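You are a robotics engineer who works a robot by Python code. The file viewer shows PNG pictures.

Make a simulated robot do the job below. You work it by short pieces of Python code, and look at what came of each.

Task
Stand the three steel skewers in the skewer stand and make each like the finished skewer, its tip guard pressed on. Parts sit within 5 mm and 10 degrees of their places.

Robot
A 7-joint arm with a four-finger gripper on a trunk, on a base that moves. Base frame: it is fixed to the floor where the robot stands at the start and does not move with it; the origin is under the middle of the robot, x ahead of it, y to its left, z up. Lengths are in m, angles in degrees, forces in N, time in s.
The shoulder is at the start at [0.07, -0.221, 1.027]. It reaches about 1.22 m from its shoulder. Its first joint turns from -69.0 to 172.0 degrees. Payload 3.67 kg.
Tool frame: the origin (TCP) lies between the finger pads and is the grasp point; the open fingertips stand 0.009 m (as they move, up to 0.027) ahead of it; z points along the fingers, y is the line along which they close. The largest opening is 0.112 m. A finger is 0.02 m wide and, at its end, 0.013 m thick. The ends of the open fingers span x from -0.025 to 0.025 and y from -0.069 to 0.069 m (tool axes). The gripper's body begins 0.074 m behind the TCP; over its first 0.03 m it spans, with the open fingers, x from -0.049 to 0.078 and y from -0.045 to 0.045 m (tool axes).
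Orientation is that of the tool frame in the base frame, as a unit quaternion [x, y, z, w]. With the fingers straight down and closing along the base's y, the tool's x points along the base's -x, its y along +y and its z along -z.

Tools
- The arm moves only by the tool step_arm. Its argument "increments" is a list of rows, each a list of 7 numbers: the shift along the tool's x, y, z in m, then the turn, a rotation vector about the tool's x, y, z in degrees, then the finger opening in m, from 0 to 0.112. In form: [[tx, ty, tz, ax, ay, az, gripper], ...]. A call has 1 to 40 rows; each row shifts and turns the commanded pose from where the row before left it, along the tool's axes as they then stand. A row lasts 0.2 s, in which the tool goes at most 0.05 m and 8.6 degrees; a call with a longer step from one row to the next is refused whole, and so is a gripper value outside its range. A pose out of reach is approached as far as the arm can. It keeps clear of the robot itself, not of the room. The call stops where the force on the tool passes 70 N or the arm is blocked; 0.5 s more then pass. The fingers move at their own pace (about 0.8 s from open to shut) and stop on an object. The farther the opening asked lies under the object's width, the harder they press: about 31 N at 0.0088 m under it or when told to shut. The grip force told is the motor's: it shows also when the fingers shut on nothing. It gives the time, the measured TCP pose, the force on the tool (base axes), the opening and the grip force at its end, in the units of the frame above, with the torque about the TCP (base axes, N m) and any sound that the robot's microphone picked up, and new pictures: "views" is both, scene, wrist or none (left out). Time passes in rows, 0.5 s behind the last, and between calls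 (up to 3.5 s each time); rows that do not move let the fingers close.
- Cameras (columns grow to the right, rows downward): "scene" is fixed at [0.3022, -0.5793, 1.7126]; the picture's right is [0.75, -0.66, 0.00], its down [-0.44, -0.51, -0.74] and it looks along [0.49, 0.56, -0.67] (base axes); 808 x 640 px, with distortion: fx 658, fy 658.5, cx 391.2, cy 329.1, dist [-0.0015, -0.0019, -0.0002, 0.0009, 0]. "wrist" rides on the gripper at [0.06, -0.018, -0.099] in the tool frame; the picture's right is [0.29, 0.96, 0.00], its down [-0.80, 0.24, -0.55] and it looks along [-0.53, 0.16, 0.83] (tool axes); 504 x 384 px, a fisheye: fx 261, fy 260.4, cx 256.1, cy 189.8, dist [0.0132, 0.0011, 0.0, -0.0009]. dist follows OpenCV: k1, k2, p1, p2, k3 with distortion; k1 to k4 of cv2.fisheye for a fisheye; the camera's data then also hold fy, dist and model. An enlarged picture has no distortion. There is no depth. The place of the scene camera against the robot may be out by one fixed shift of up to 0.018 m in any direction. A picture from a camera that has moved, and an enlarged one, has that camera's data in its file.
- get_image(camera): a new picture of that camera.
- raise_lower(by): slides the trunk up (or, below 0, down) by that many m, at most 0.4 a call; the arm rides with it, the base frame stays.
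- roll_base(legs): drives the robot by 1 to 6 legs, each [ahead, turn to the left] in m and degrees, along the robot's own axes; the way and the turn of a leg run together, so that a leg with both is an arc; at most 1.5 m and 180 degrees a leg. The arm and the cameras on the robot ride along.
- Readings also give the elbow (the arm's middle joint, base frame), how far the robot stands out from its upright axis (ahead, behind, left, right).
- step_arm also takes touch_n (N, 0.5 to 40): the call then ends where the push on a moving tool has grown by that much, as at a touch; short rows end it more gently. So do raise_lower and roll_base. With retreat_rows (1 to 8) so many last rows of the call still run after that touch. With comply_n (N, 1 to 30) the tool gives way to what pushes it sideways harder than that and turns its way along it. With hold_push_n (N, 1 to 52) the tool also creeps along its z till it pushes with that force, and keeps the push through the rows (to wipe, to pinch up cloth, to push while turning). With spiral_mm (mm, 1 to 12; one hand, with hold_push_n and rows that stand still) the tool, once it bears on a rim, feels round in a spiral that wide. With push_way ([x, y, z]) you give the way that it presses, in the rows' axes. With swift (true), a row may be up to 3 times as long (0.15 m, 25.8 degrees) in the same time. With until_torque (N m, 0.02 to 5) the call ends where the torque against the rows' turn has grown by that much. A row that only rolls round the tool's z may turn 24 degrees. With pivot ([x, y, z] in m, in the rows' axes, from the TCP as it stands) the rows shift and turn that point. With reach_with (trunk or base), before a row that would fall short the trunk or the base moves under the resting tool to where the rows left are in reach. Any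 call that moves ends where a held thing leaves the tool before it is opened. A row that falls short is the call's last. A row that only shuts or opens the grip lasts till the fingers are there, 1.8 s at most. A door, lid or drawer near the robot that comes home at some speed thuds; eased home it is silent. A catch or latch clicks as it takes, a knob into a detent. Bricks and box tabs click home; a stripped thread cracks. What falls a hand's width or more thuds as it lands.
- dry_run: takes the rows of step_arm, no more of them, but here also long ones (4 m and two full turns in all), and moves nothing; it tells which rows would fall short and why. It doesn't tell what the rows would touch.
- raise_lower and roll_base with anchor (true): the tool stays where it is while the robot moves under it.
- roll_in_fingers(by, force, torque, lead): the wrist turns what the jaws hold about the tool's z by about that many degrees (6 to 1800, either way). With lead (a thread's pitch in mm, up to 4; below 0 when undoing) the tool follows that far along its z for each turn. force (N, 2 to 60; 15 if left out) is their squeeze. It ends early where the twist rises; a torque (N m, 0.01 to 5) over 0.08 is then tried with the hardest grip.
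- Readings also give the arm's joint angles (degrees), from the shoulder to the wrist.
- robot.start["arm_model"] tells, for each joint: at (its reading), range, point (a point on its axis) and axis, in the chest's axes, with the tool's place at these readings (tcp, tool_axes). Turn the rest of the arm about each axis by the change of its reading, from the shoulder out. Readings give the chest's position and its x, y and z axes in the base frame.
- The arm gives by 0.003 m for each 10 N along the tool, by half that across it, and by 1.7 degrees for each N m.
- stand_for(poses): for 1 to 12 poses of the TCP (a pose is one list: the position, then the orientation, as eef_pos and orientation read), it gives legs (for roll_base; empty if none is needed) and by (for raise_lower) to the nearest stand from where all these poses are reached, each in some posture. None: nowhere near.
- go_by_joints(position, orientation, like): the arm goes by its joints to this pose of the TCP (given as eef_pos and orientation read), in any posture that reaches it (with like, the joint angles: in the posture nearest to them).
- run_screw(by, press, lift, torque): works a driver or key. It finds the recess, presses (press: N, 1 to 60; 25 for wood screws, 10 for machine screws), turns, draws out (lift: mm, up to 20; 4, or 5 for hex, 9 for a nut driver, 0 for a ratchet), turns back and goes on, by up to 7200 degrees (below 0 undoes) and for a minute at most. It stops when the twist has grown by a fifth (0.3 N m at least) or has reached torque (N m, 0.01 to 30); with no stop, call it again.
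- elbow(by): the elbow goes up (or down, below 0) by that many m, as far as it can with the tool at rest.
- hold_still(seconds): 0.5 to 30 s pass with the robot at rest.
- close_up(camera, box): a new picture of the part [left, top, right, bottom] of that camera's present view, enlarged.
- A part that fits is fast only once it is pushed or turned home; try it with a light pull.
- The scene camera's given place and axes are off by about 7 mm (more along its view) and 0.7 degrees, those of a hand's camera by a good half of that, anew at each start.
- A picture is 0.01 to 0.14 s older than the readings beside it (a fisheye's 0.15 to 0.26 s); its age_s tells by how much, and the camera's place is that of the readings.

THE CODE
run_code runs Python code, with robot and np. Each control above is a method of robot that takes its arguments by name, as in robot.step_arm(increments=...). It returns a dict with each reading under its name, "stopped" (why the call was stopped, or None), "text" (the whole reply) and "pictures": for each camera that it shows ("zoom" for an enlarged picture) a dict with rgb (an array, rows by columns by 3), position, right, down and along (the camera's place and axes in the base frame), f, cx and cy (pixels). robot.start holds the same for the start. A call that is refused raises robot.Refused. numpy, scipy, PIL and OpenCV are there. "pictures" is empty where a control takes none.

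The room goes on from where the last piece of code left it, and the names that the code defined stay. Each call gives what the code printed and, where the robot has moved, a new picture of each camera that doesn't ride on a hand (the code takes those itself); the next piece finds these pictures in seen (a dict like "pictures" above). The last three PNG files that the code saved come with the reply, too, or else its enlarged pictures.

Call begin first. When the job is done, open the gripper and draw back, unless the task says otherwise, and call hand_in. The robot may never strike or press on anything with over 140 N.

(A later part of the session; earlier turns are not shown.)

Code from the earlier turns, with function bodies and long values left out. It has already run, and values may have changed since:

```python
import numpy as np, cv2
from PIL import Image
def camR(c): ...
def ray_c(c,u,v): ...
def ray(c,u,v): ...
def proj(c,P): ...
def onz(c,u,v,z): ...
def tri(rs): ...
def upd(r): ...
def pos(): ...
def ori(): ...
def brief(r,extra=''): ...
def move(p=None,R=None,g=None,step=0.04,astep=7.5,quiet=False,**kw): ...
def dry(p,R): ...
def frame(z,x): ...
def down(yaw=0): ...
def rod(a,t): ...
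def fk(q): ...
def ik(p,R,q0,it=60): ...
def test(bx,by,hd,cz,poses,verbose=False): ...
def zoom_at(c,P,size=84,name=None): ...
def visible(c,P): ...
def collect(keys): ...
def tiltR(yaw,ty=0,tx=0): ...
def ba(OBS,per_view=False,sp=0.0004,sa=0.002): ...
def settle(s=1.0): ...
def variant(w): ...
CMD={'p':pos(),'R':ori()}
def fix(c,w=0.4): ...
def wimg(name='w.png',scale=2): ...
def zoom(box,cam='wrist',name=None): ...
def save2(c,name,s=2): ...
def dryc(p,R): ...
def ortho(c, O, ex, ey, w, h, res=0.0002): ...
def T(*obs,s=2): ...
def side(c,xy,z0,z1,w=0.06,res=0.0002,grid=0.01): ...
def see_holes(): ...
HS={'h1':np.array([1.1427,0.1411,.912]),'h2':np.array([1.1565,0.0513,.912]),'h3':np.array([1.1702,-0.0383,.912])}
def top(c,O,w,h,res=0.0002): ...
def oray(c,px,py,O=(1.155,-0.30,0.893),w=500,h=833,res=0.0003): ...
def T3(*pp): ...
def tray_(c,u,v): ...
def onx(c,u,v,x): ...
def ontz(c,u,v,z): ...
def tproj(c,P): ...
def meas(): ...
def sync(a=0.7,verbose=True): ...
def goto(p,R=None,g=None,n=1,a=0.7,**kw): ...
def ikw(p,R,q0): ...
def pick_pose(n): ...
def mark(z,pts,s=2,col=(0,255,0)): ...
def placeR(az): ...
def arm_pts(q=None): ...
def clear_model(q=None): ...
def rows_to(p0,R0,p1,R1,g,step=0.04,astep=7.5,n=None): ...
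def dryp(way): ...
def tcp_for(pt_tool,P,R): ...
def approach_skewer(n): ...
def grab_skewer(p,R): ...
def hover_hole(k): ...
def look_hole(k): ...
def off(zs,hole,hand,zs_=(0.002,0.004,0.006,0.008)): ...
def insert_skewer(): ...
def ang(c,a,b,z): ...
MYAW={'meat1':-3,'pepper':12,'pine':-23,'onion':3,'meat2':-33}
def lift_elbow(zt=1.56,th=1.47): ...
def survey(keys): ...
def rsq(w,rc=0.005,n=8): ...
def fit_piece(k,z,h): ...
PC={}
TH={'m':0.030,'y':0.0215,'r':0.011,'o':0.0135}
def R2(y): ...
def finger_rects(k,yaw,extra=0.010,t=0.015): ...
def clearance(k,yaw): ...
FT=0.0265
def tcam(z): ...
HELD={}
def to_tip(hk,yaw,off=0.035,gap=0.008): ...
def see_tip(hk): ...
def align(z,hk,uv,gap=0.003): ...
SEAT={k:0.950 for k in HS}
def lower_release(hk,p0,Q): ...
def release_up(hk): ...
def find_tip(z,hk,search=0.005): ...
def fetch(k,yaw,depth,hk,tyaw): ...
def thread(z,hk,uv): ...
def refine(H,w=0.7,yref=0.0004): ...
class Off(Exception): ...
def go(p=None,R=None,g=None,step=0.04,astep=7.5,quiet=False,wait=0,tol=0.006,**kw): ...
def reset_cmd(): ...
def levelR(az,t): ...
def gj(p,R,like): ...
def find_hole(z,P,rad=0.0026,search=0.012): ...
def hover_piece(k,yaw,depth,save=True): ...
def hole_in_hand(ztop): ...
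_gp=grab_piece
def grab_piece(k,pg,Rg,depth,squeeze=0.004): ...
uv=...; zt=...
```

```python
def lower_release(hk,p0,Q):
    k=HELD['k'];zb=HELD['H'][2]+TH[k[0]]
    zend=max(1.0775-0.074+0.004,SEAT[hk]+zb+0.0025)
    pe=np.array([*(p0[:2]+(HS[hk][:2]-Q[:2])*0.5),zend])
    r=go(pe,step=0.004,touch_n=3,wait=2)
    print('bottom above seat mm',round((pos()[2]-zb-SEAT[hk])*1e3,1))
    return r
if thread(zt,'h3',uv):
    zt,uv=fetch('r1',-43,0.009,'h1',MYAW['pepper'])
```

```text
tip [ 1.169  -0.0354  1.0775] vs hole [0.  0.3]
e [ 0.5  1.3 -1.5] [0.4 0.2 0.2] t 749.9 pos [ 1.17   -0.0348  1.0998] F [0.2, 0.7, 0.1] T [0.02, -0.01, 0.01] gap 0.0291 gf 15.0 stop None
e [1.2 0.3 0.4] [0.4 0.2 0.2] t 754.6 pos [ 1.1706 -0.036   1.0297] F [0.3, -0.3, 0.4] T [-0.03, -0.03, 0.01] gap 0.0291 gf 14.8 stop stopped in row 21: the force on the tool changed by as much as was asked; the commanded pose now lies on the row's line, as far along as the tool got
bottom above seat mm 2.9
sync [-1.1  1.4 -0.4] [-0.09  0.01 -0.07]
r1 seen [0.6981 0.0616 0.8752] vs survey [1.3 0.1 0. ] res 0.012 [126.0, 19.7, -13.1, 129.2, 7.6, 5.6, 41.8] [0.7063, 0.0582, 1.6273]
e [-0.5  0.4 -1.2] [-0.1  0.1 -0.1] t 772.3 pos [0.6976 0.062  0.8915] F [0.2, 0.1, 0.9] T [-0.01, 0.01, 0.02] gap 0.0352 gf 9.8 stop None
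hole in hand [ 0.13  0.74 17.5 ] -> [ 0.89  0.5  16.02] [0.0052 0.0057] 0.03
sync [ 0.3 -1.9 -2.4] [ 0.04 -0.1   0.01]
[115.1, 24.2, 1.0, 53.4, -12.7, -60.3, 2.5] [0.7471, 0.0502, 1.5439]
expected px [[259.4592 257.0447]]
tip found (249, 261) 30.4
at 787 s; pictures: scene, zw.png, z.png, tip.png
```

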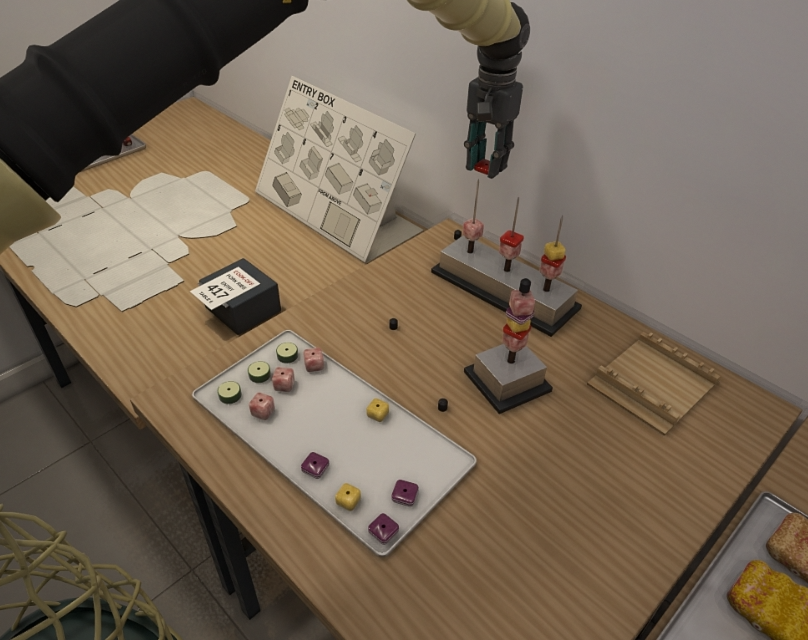

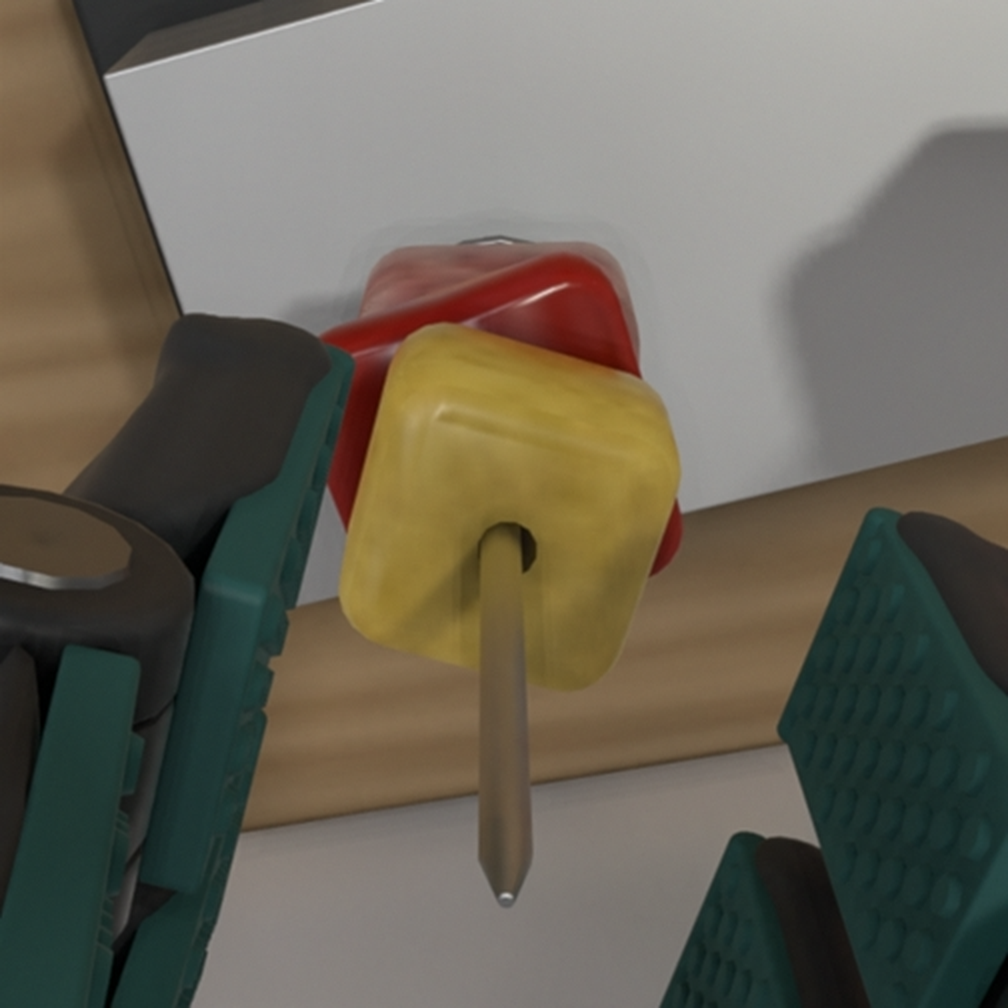

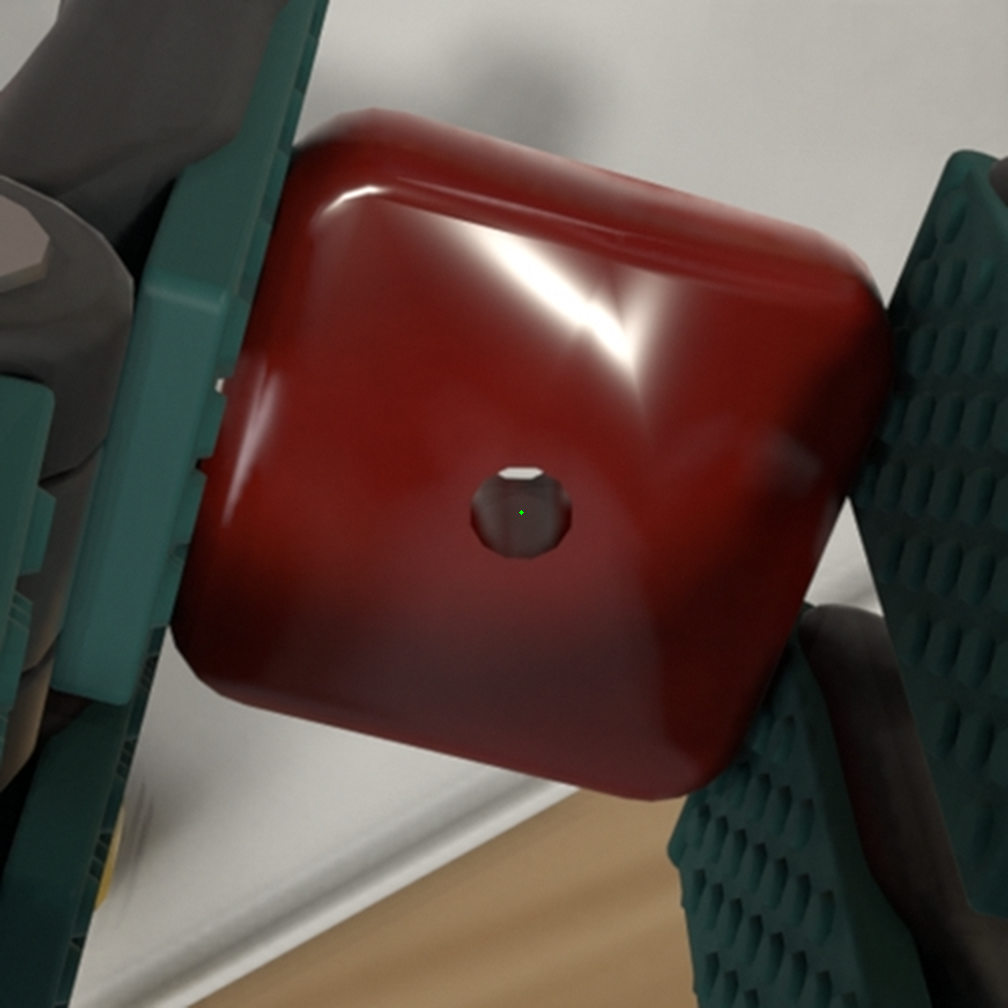

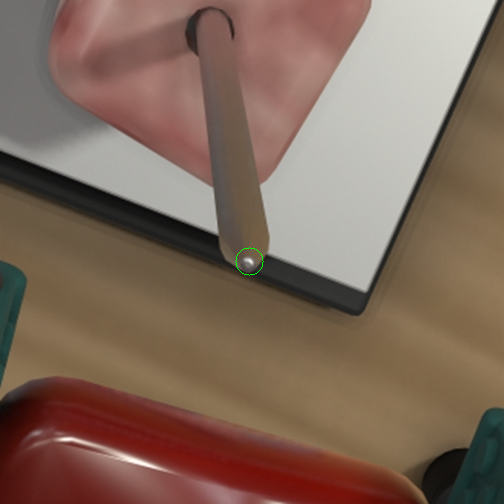

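```python
TH.update(r=0.012,y=0.022,o=0.014);SEAT.update(h3=1.014,h2=0.992,h1=0.980)
if thread(zt,'h1',uv):
    zt,uv=fetch('y2',19.5,0.012,'h2',MYAW['pine'])
```

```text
tip [1.1454 0.1419 1.0775] vs hole [ 0.6 -0.6]
e [-0.2  0.8 -1.1] [-0.1 -0.1 -0.1] t 792.1 pos [1.1462 0.1424 1.0924] F [0.5, 0.0, -0.9] T [0.02, 0.01, -0.03] gap 0.0352 gf 9.2 stop None
e [ 0.3  0.4 -1.2] [ 0.  -0.1 -0.1] t 796.9 pos [1.1464 0.1423 1.0093] F [-0.5, -0.9, -0.1] T [0.0, 0.01, -0.01] gap 0.0352 gf 9.8 stop None
bottom above seat mm 1.3
sync [ 0.5  0.6 -0.8] [ 0.12  0.16 -0.02]
y2 seen [ 0.7546 -0.0345  0.887 ] vs survey [0.3 0.  0. ] res 0.009 [130.3, 29.2, -21.3, 122.6, -27.9, -2.1, 2.7] [0.6983, -0.0376, 1.6361]
e [ 0.4 -0.5 -0.4] [-0.   0.1  0.1] t 813.9 pos [ 0.755  -0.035   0.9011] F [0.6, 0.5, 1.2] T [0.02, 0.0, -0.02] gap 0.0295 gf 16.0 stop None
hole in hand [ 0.2   0.59 14.5 ] -> [ 0.61  0.46 13.7 ] [0.005  0.0057] 0.009
sync [-1.2  1.2 -0.1] [-0.05 -0.18  0.05]
[116.5, 25.9, -11.1, 53.3, -1.3, -60.2, 25.5] [0.7464, 0.026, 1.5496]
expected px [[245.6503 266.2901]]
tip found (248, 266) 25.6
at 828 s; pictures: scene, zw.png, z.png, tip.png
```

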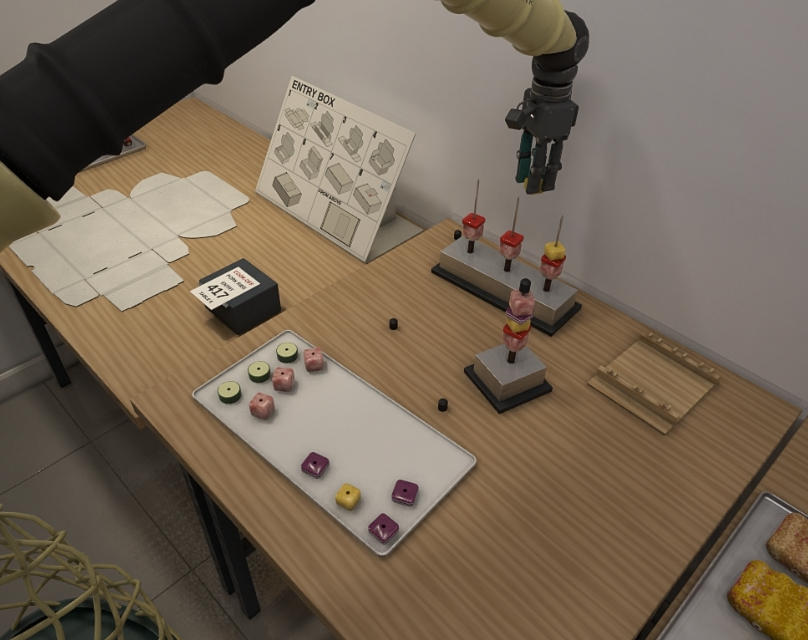

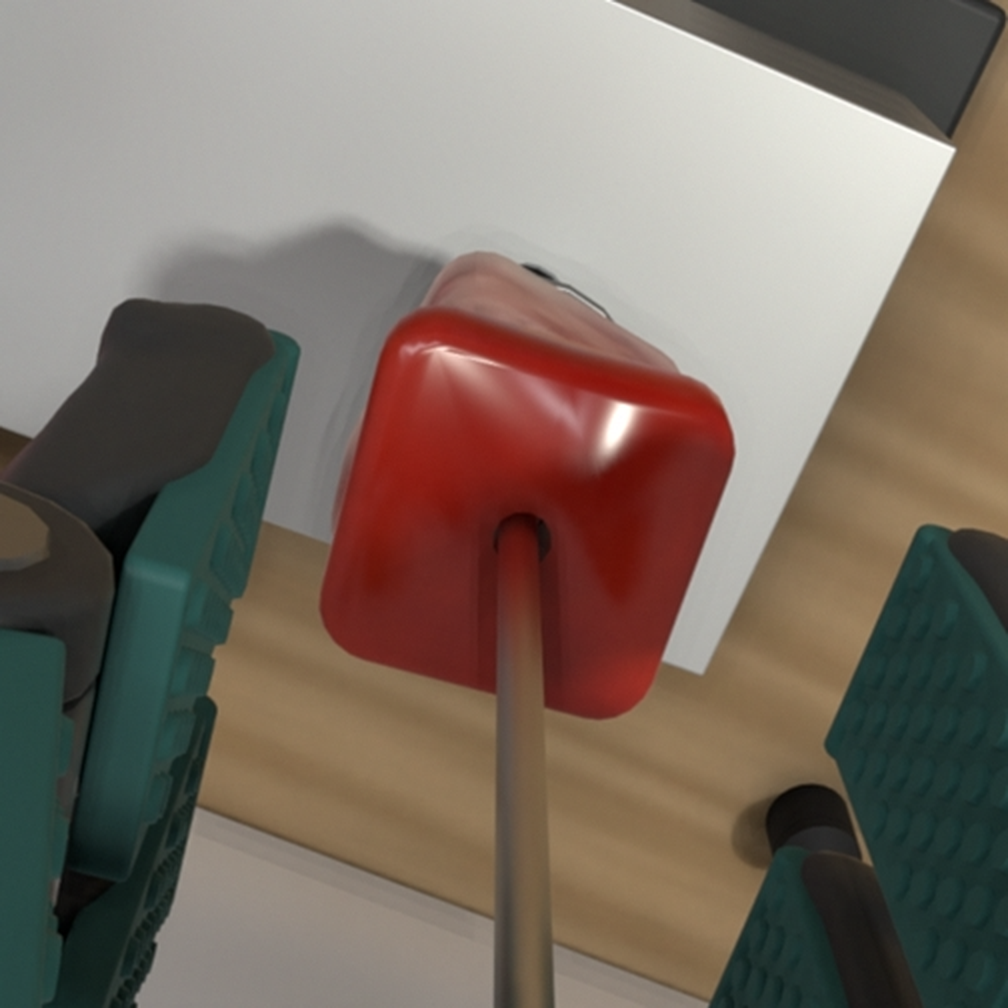

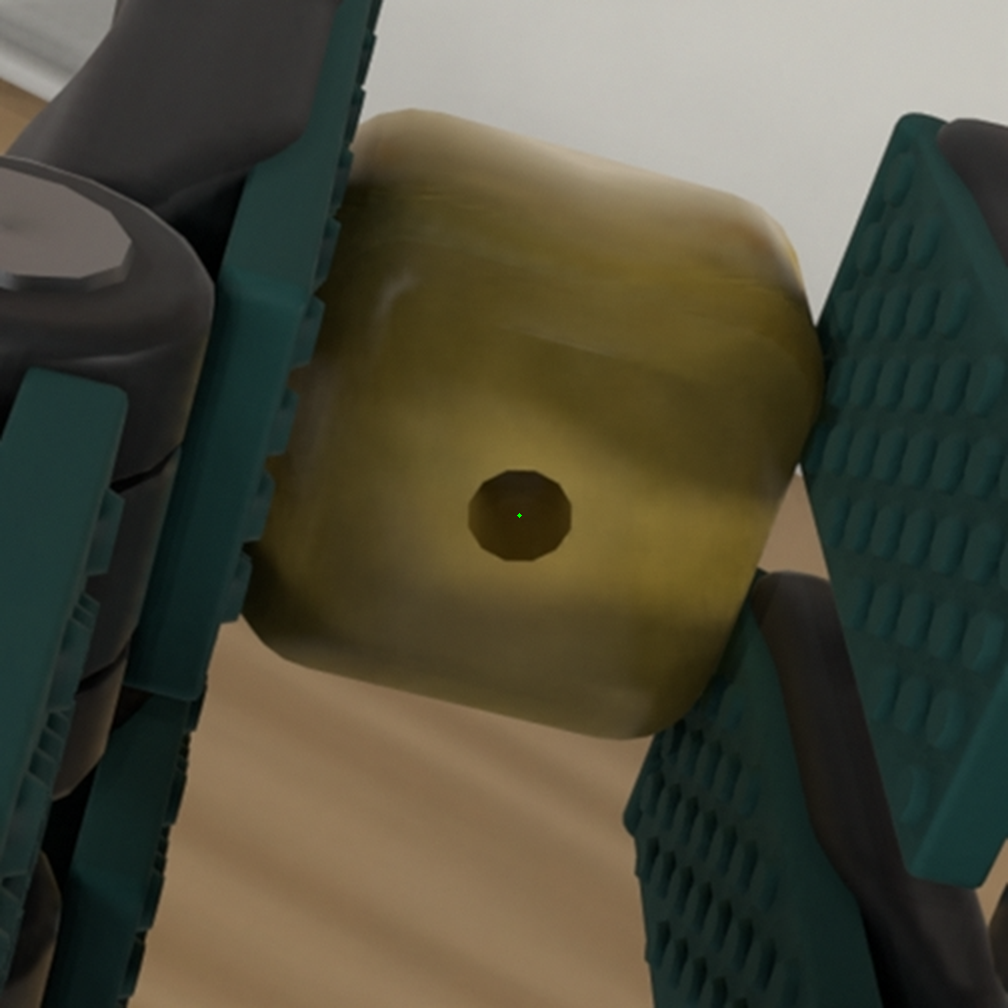

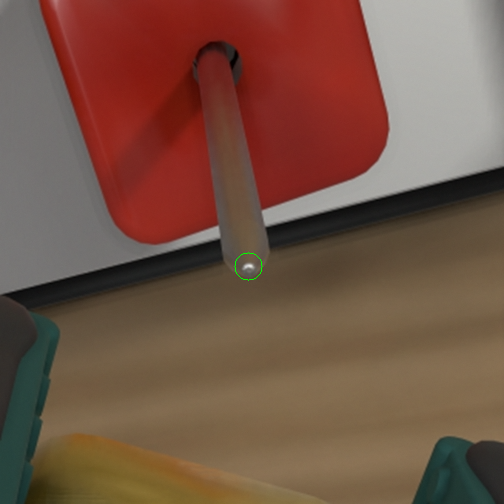

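```python
if thread(zt,'h2',uv):
    zt,uv=fetch('y3',20.5,0.012,'h1',MYAW['pine'])
```

```text
tip [1.1565 0.0539 1.0775] vs hole [-0.   0.2]
e [-0.6  0.1  0.2] [-0.  -0.2  0. ] t 832.5 pos [1.1563 0.0533 1.1014] F [-0.4, -0.5, -0.7] T [-0.03, 0.0, -0.01] gap 0.0295 gf 15.8 stop None
e [-1.2 -0.1  1.4] [-0.  -0.2  0. ] t 836.7 pos [1.1557 0.053  1.0316] F [-0.4, -0.8, 0.0] T [-0.02, 0.02, -0.01] gap 0.0295 gf 15.8 stop None
bottom above seat mm 3.9
sync [-0.6  0.2  1.5] [0.24 0.12 0.19]
y3 seen [ 0.617  -0.1325  0.887 ] vs survey [-1.   0.5  0. ] res 0.007 [132.4, 34.1, -36.2, 135.9, -34.4, 13.8, -4.7] [0.6956, -0.0913, 1.6329]
e [-0.5 -1.1  0.3] [-0.4  0.1  0. ] t 857.0 pos [ 0.6165 -0.1336  0.9018] F [0.9, 0.2, 1.8] T [0.07, -0.06, -0.01] gap 0.0298 gf 15.4 stop None
hole in hand [ 0.34  0.46 14.5 ] -> [ 0.48  0.42 14.24] [0.0051 0.0058] 0.008
sync [ 2.1 -0.4 -1.3] [-0.18  0.12 -0.15]
[115.7, 19.4, -11.4, 54.2, 2.2, -60.1, 29.7] [0.7366, 0.0831, 1.5532]
expected px [[245.3294 264.4538]]
tip found (249, 266) 24.4
at 872 s; pictures: scene, zw.png, z.png, tip.png
```

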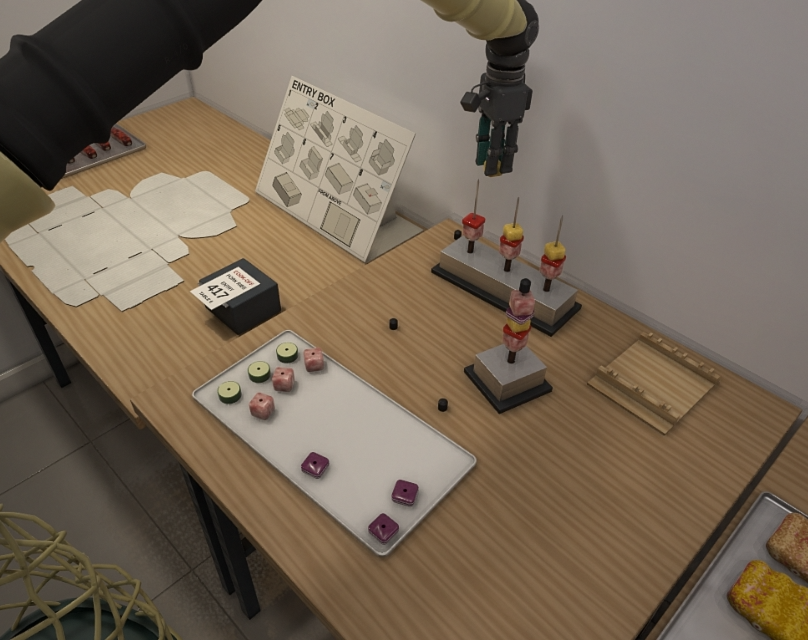

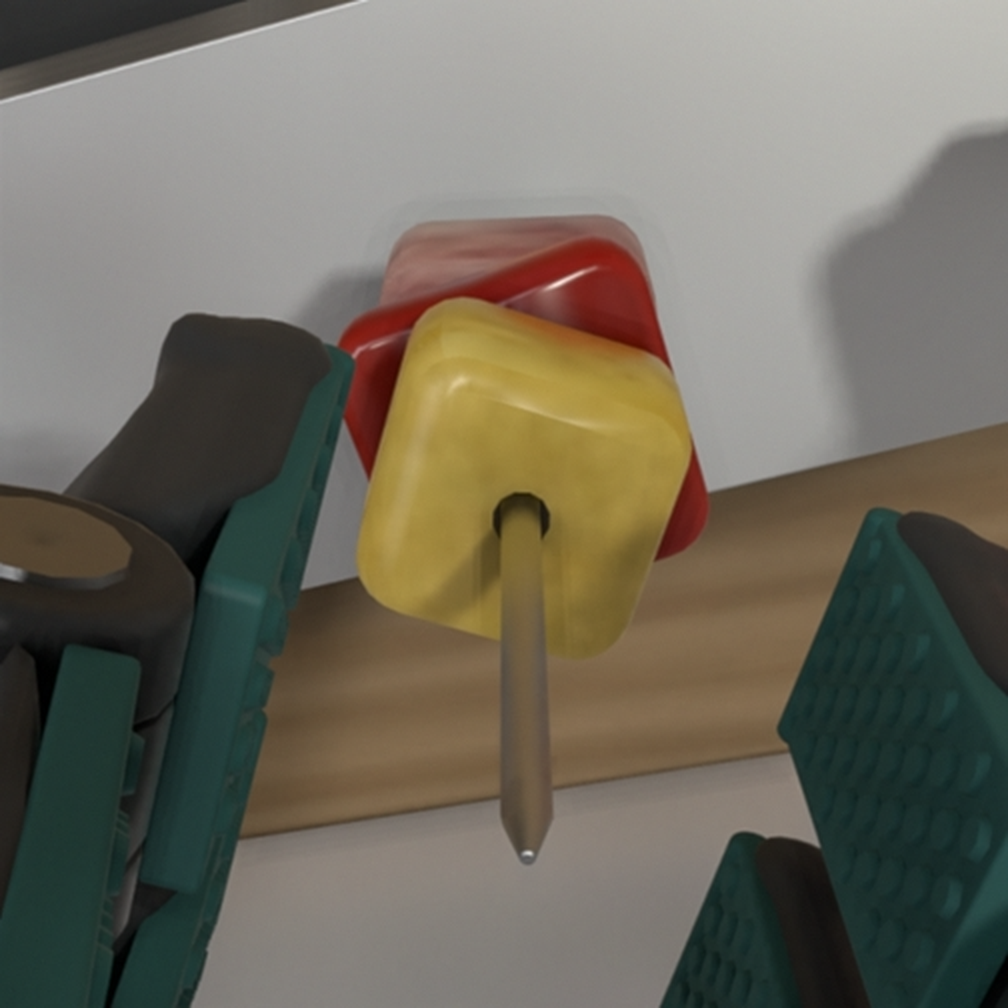

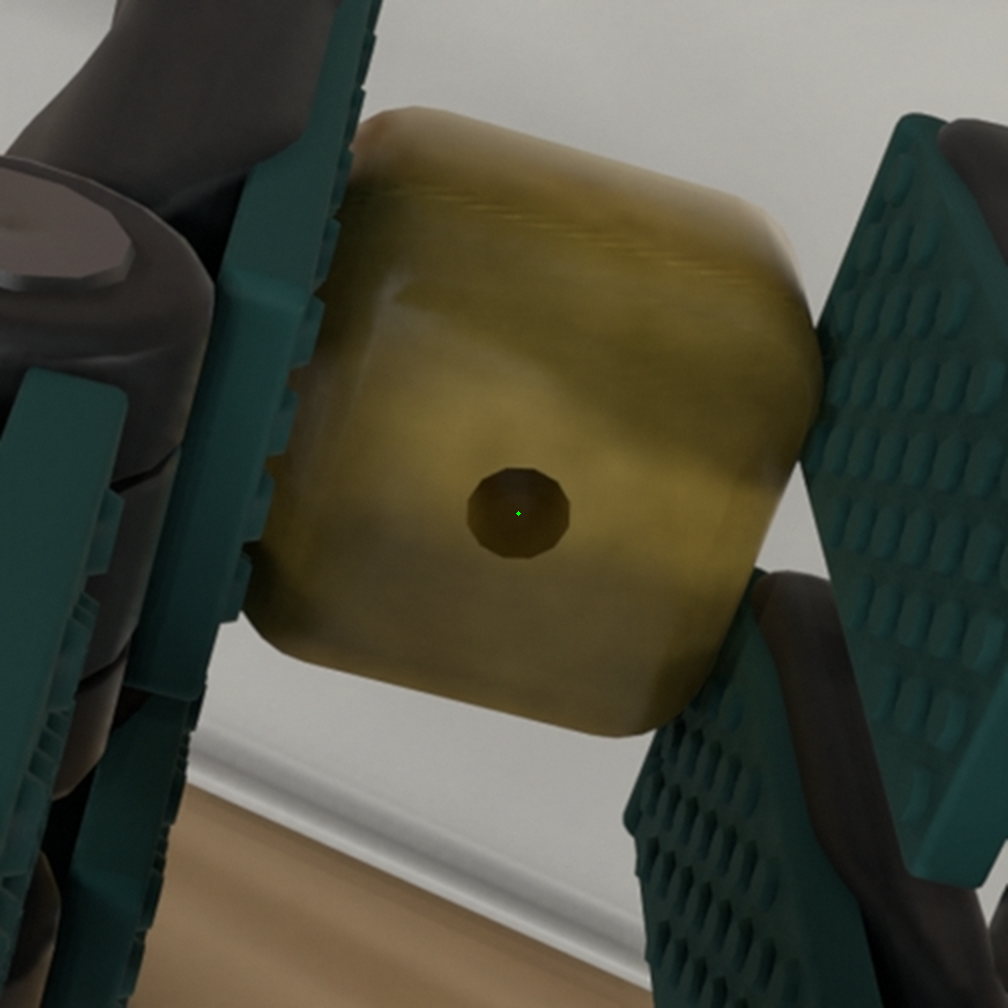

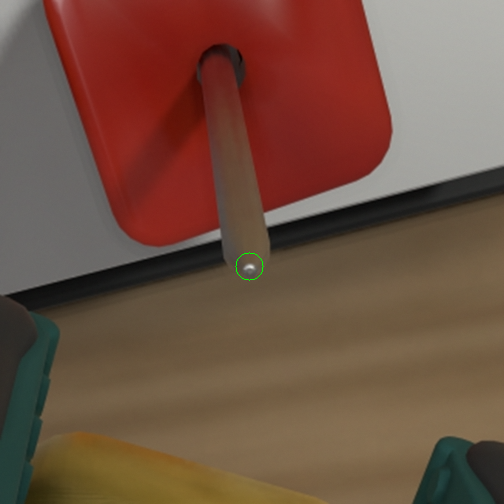

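```python
ok=thread(zt,'h1',uv);print(ok)
go([CMD['p'][0],CMD['p'][1],1.16],quiet=True)
go([0.87,0.0,1.16],down(0),g=0.112,quiet=True);lift_elbow(th=1.5,zt=1.6)
go([0.72,-0.13,1.03],down(0),quiet=True)
goto([0.665,-0.15,0.985],down(0));cT1=wimg(None);zT1=zoom([130,10,380,260])
goto([0.67,-0.06,0.985],down(0));cT2=wimg(None);zT2=zoom([130,10,380,260])
go([0.72,-0.13,1.03],down(0),quiet=True)
def overlay(z,O,ks,res=0.0003,w=0.2,h=0.2):
    im=top(z,O,w,h,res).copy()
    for k in ks:
        y=PC[k]['yaw']
        for yy,col in ((y,(0,255,0)),(y-90,(0,128,255))):
            for rc in finger_rects(k,yy):
                px=np.c_[w/res/2-(rc[:,1]-O[1])/res,h/res/2-(rc[:,0]-O[0])/res];cv2.polylines(im,[px.astype(np.int32)],True,col,1)
    return im
Image.fromarray(np.hstack([overlay(zT1,[0.65,-0.17,0.871],['o1','o3']),overlay(zT2,[0.65,-0.08,0.871],['o2'])])).save('s.png')
```

```text
tip [1.145  0.1428 1.0775] vs hole [0.2 0.3]
e [-0.2 -0.  -0. ] [-0.2  0.2 -0.1] t 877.0 pos [1.145  0.1422 1.1017] F [-0.1, -0.4, 0.6] T [0.04, -0.04, 0.04] gap 0.0293 gf 15.2 stop None
e [0.  0.2 0.5] [-0.2  0.2 -0.1] t 881.2 pos [1.1452 0.1423 1.0312] F [0.9, -0.7, 0.3] T [-0.02, 0.02, 0.0] gap 0.0293 gf 15.7 stop None
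bottom above seat mm 3.0
True
sync [-0.5  0.9  1. ] [-0.05 -0.06 -0.16]
 t 894.0 pos [ 0.6641 -0.1495  0.984 ] F [-0.5, 0.8, 0.4] T [-0.01, -0.01, 0.01] gap 0.1118 gf 0.1 stop None
sync [-0.   1.6 -0.4] [-0.01 -0.02 -0.1 ]
 t 897.2 pos [ 0.6704 -0.0621  0.9861] F [-0.2, 0.2, 0.5] T [-0.01, -0.01, -0.03] gap 0.1118 gf 0.1 stop None
at 899 s; pictures: scene, zw.png, s.png
```

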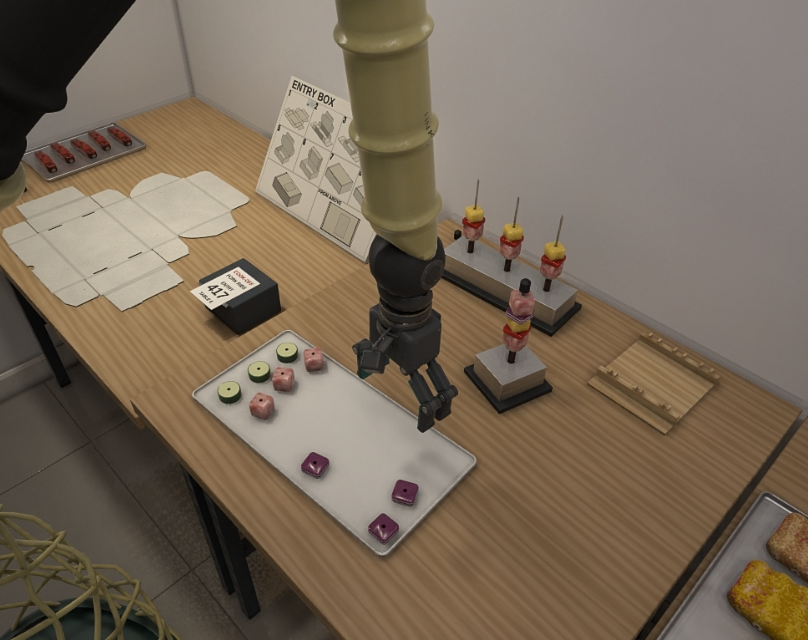

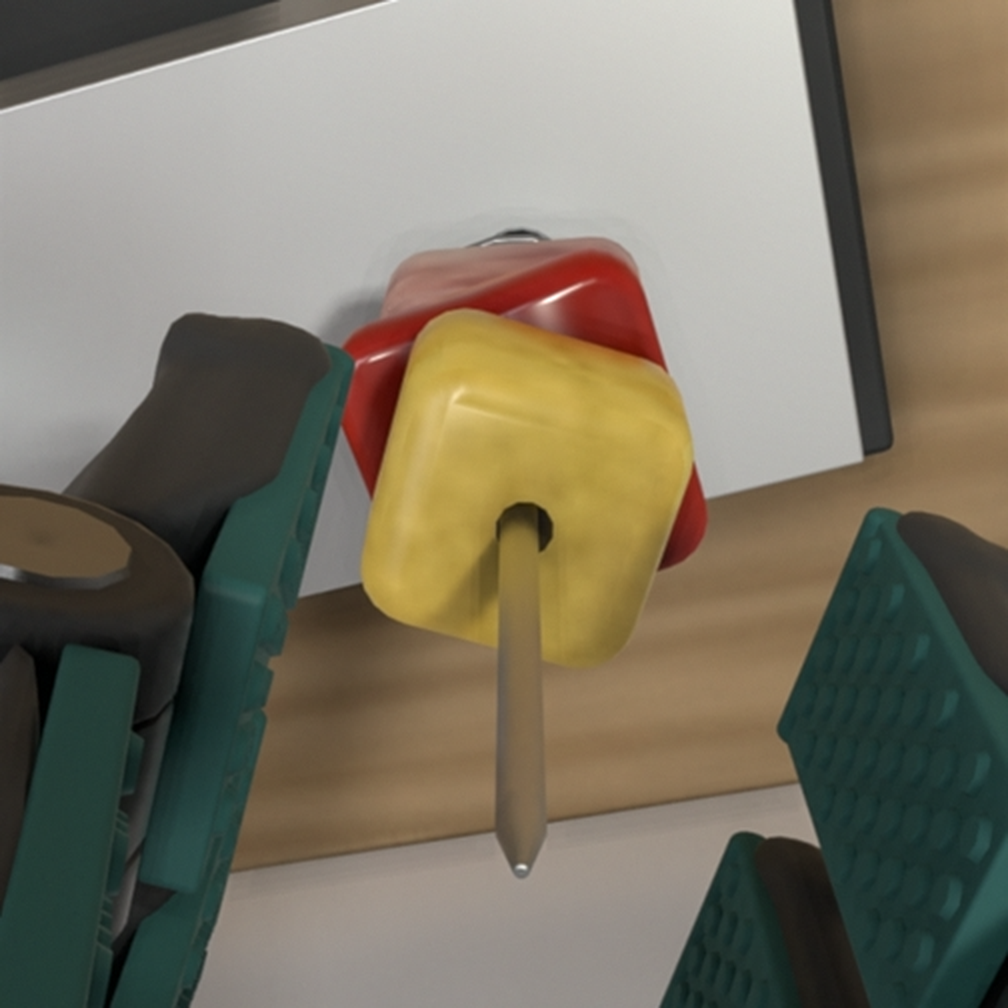

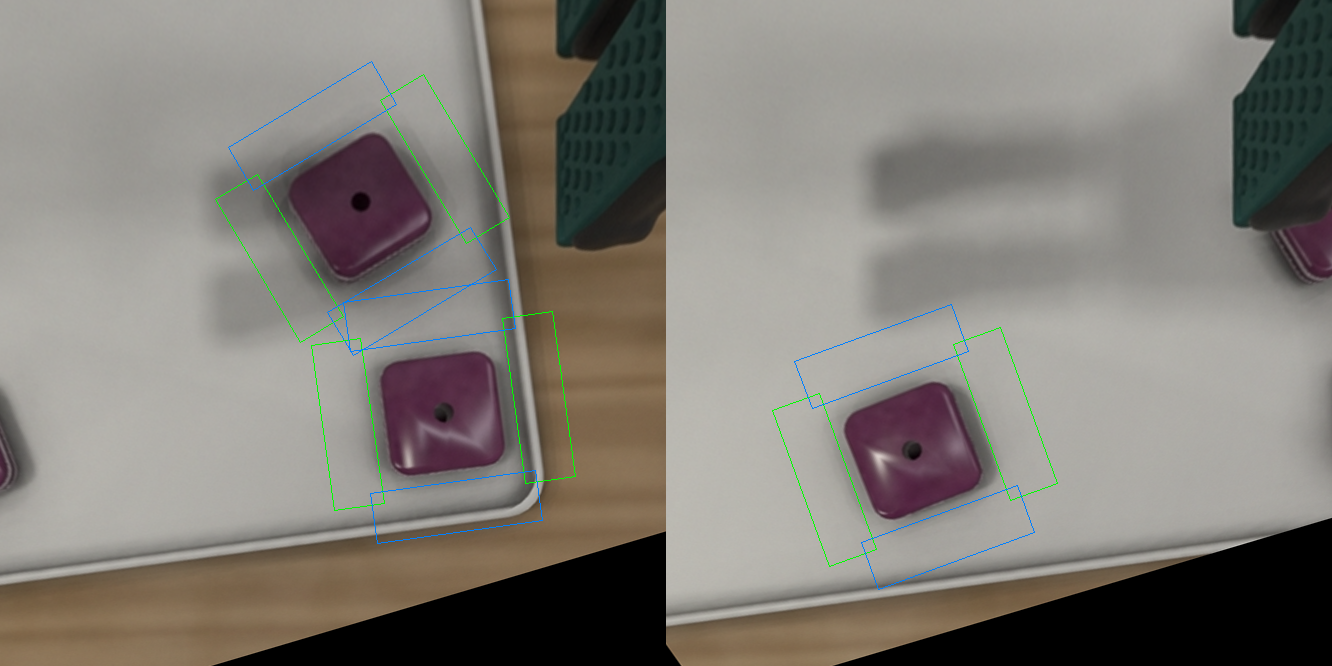

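```python
zt,uv=fetch('o1',-59,0.010,'h3',MYAW['onion'])
```

```text
sync [ 0.4 -0.6  1. ] [0.17 0.06 0.18]
o1 seen [ 0.6869 -0.1777  0.878 ] vs survey [-0.6  1.   0. ] res 0.009 [139.1, 42.3, -37.4, 125.8, 6.5, 1.8, 28.1] [0.665, -0.1703, 1.6308]
e [ 0.2 -0.2  0.6] [-0.  -0.3  0.2] t 908.7 pos [ 0.6871 -0.1779  0.8951] F [0.0, -0.9, 0.2] T [-0.02, -0.03, 0.0] gap 0.0334 gf 12.5 stop None
hole in hand [-0.11  0.6  16.5 ] -> [ 0.33  0.46 15.65] [0.005  0.0058] 0.028
sync [ 0.1 -0.7  0.7] [-0.12 -0.1  -0.01]
[115.2, 32.9, -7.0, 48.6, -7.9, -62.6, -2.4] [0.7527, -0.032, 1.5264]
expected px [[249.8605 263.5235]]
tip found (258, 261) 27.6
at 924 s; pictures: scene, z.png, tip.png
```

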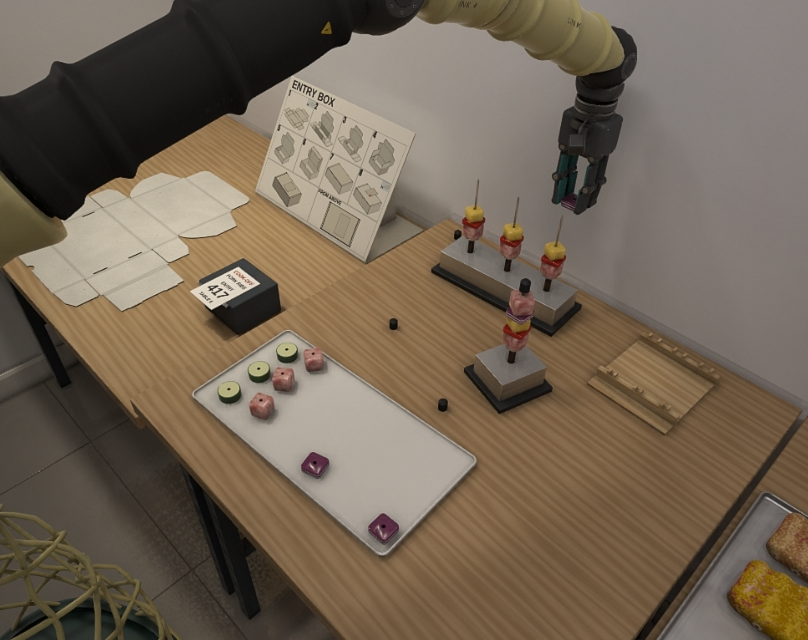

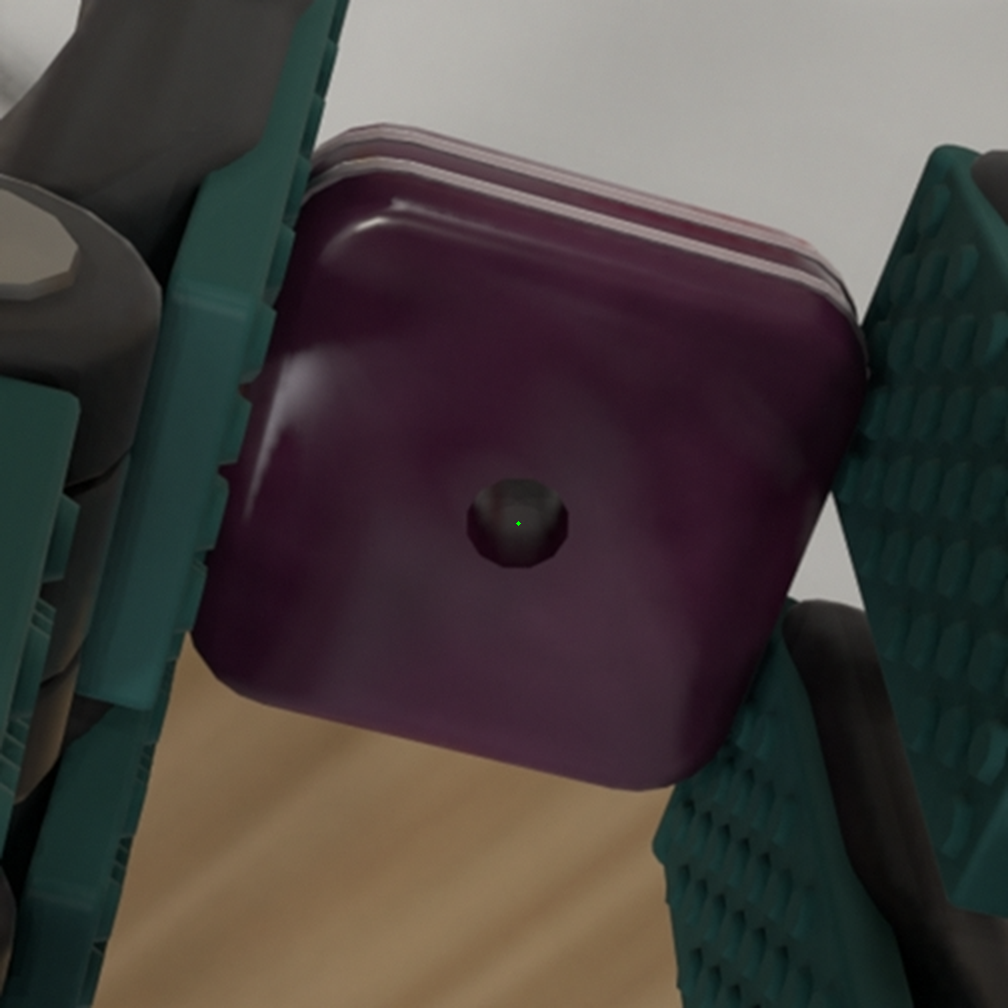

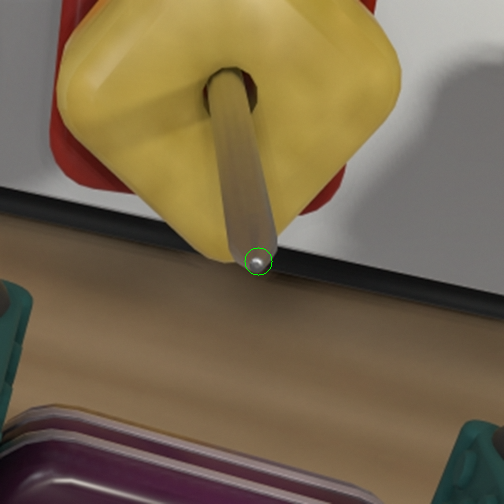

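```python
if thread(zt,'h3',uv):
    zt,uv=fetch('o2',20,0.010,'h2',MYAW['onion'])
```

```text
tip [ 1.1686 -0.0352  1.0775] vs hole [-0.4  0.5]
e [-0.4 -0.6 -0.6] [-0.1 -0.1 -0. ] t 928.8 pos [ 1.1686 -0.0362  1.0946] F [0.8, -0.6, 0.0] T [-0.01, -0.03, 0.0] gap 0.0334 gf 13.3 stop None
e [-1.9  0.1 -0.1] [-0.1 -0.1 -0. ] t 932.0 pos [ 1.1673 -0.0358  1.0461] F [0.3, -0.2, -0.3] T [0.01, -0.03, 0.0] gap 0.0334 gf 12.6 stop None
bottom above seat mm 2.4
sync [-0.4  0.4 -0.8] [-0.36 -0.14 -0.22]
o2 seen [ 0.6159 -0.0535  0.878 ] vs survey [0.  1.2 0. ] res 0.01 [126.3, 26.3, -26.3, 138.1, -22.9, 17.3, -3.9] [0.7151, -0.0065, 1.614]
e [-1.3  0.3  0.1] [0.5 0.1 0.3] t 949.7 pos [ 0.6146 -0.0532  0.8946] F [-0.3, -1.1, 1.0] T [-0.01, -0.01, -0.01] gap 0.0333 gf 12.2 stop None
hole in hand [-0.33  0.74 16.5 ] -> [ 0.42  0.5  15.05] [0.0051 0.0058] 0.012
sync [ 0.3 -0.1 -1.2] [0.15 0.3  0.26]
[115.9, 27.1, -6.5, 52.5, -6.5, -60.4, 2.9] [0.7487, 0.0191, 1.5428]
expected px [[265.5469 249.5344]]
tip found (263, 248) 28.6
at 964 s; pictures: scene, zw.png, z.png, tip.png
```

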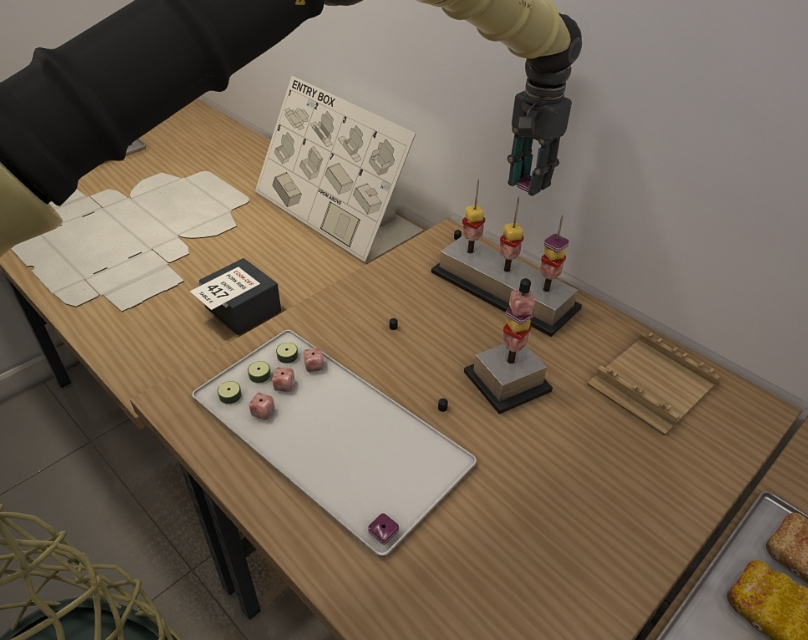

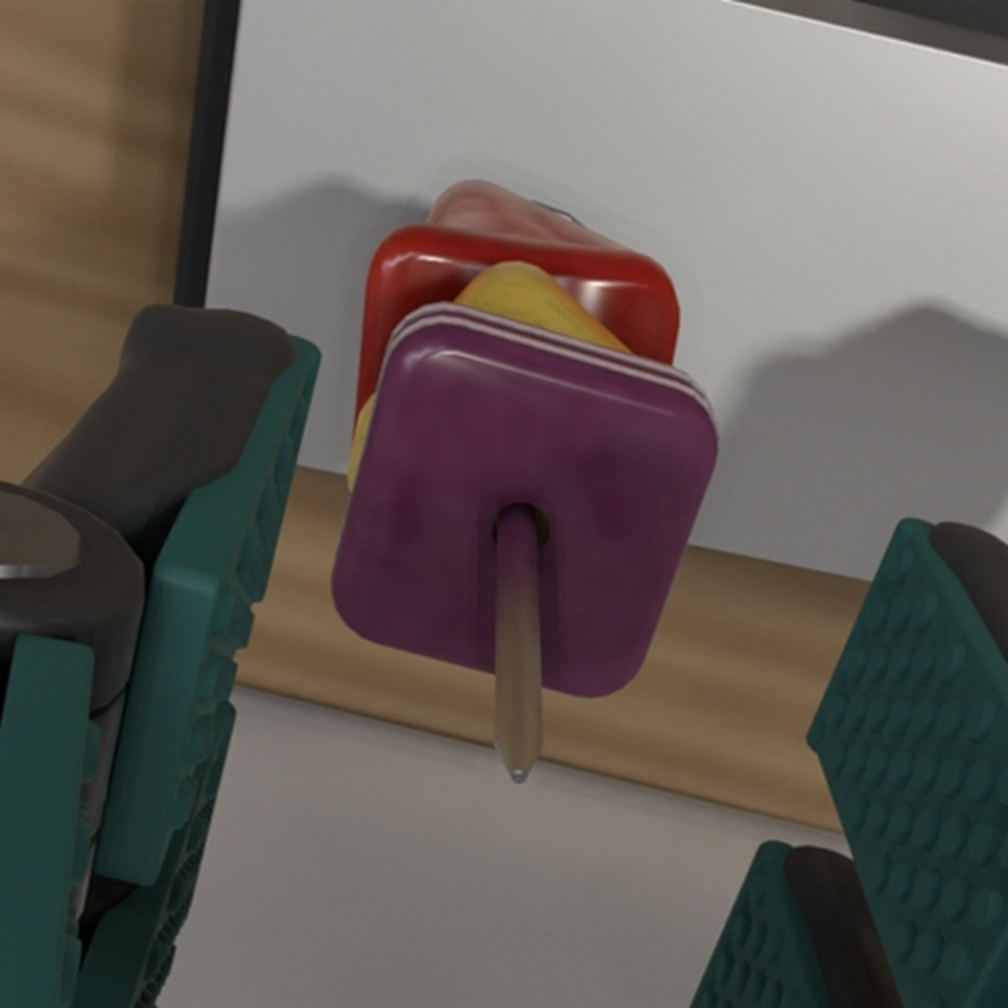

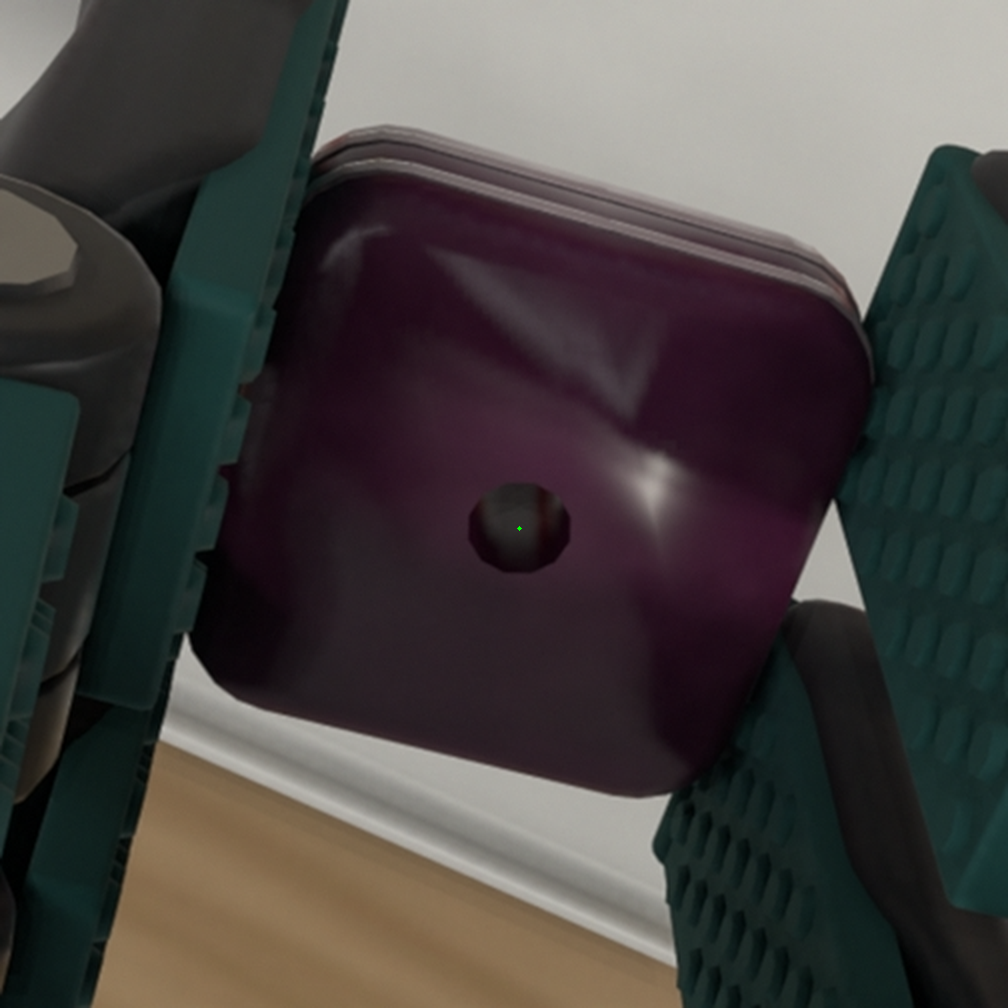

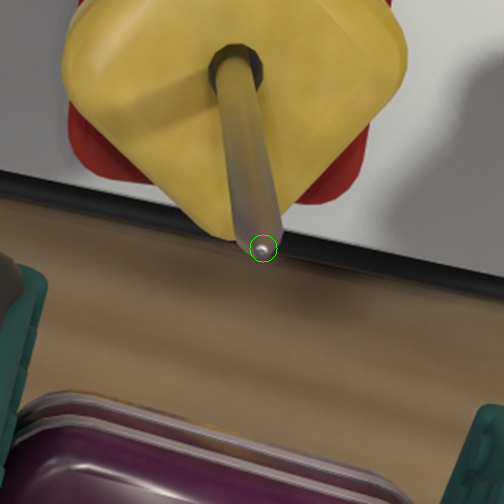

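```python
ok=thread(zt,'h2',uv);assert ok
go([CMD['p'][0],CMD['p'][1],1.16],quiet=True)
go([0.87,-0.05,1.16],down(4),quiet=True);lift_elbow(th=1.5,zt=1.6)
pg,Rg=hover_piece('o3',8,0.010)
go(pg+[0,0,0.012],step=0.005,quiet=True)
r=go(pg,step=0.001,touch_n=2,wait=2)
print('fingertips at',pos()[2]-FT)
zs=zoom([345,485,425,555],'scene','z2.png')
```

```text
tip [1.1565 0.0535 1.0775] vs hole [-0.  -0.2]
e [ 0.   0.5 -0.1] [ 0.  -0.1 -0.3] t 969.2 pos [1.1569 0.0535 1.0944] F [-0.2, 0.6, -0.1] T [-0.06, 0.01, 0.01] gap 0.0333 gf 12.1 stop None
e [ 0.3  2.  -1.7] [ 0.   0.  -0.3] t 972.4 pos [1.1572 0.0551 1.0438] F [-0.6, 0.2, -0.7] T [-0.04, -0.01, -0.01] gap 0.0333 gf 12.4 stop None
bottom above seat mm 0.8
sync [-0.4  0.3 -1.9] [ 0.04 -0.22 -0.03]
o3 seen [ 0.6253 -0.2029  0.878 ] vs survey [-1.3  0.1  0. ] res 0.013 [139.3, 43.5, -43.2, 131.0, -26.9, 8.7, -9.5] [0.6624, -0.1865, 1.628]
e [0.1 1.2 2.7] [-0.  -0.1 -0.1] t 990.5 pos [ 0.6254 -0.2017  0.8972] F [-0.6, -0.5, 0.4] T [-0.02, 0.02, 0.0] gap 0.0432 gf 0.1 stop stopped in row 12: the force on the tool changed by as much as was asked; the commanded pose now lies on the row's line, as far along as the tool got
fingertips at 0.8707
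at 990 s; pictures: scene, zw.png, z.png, z2.png
```

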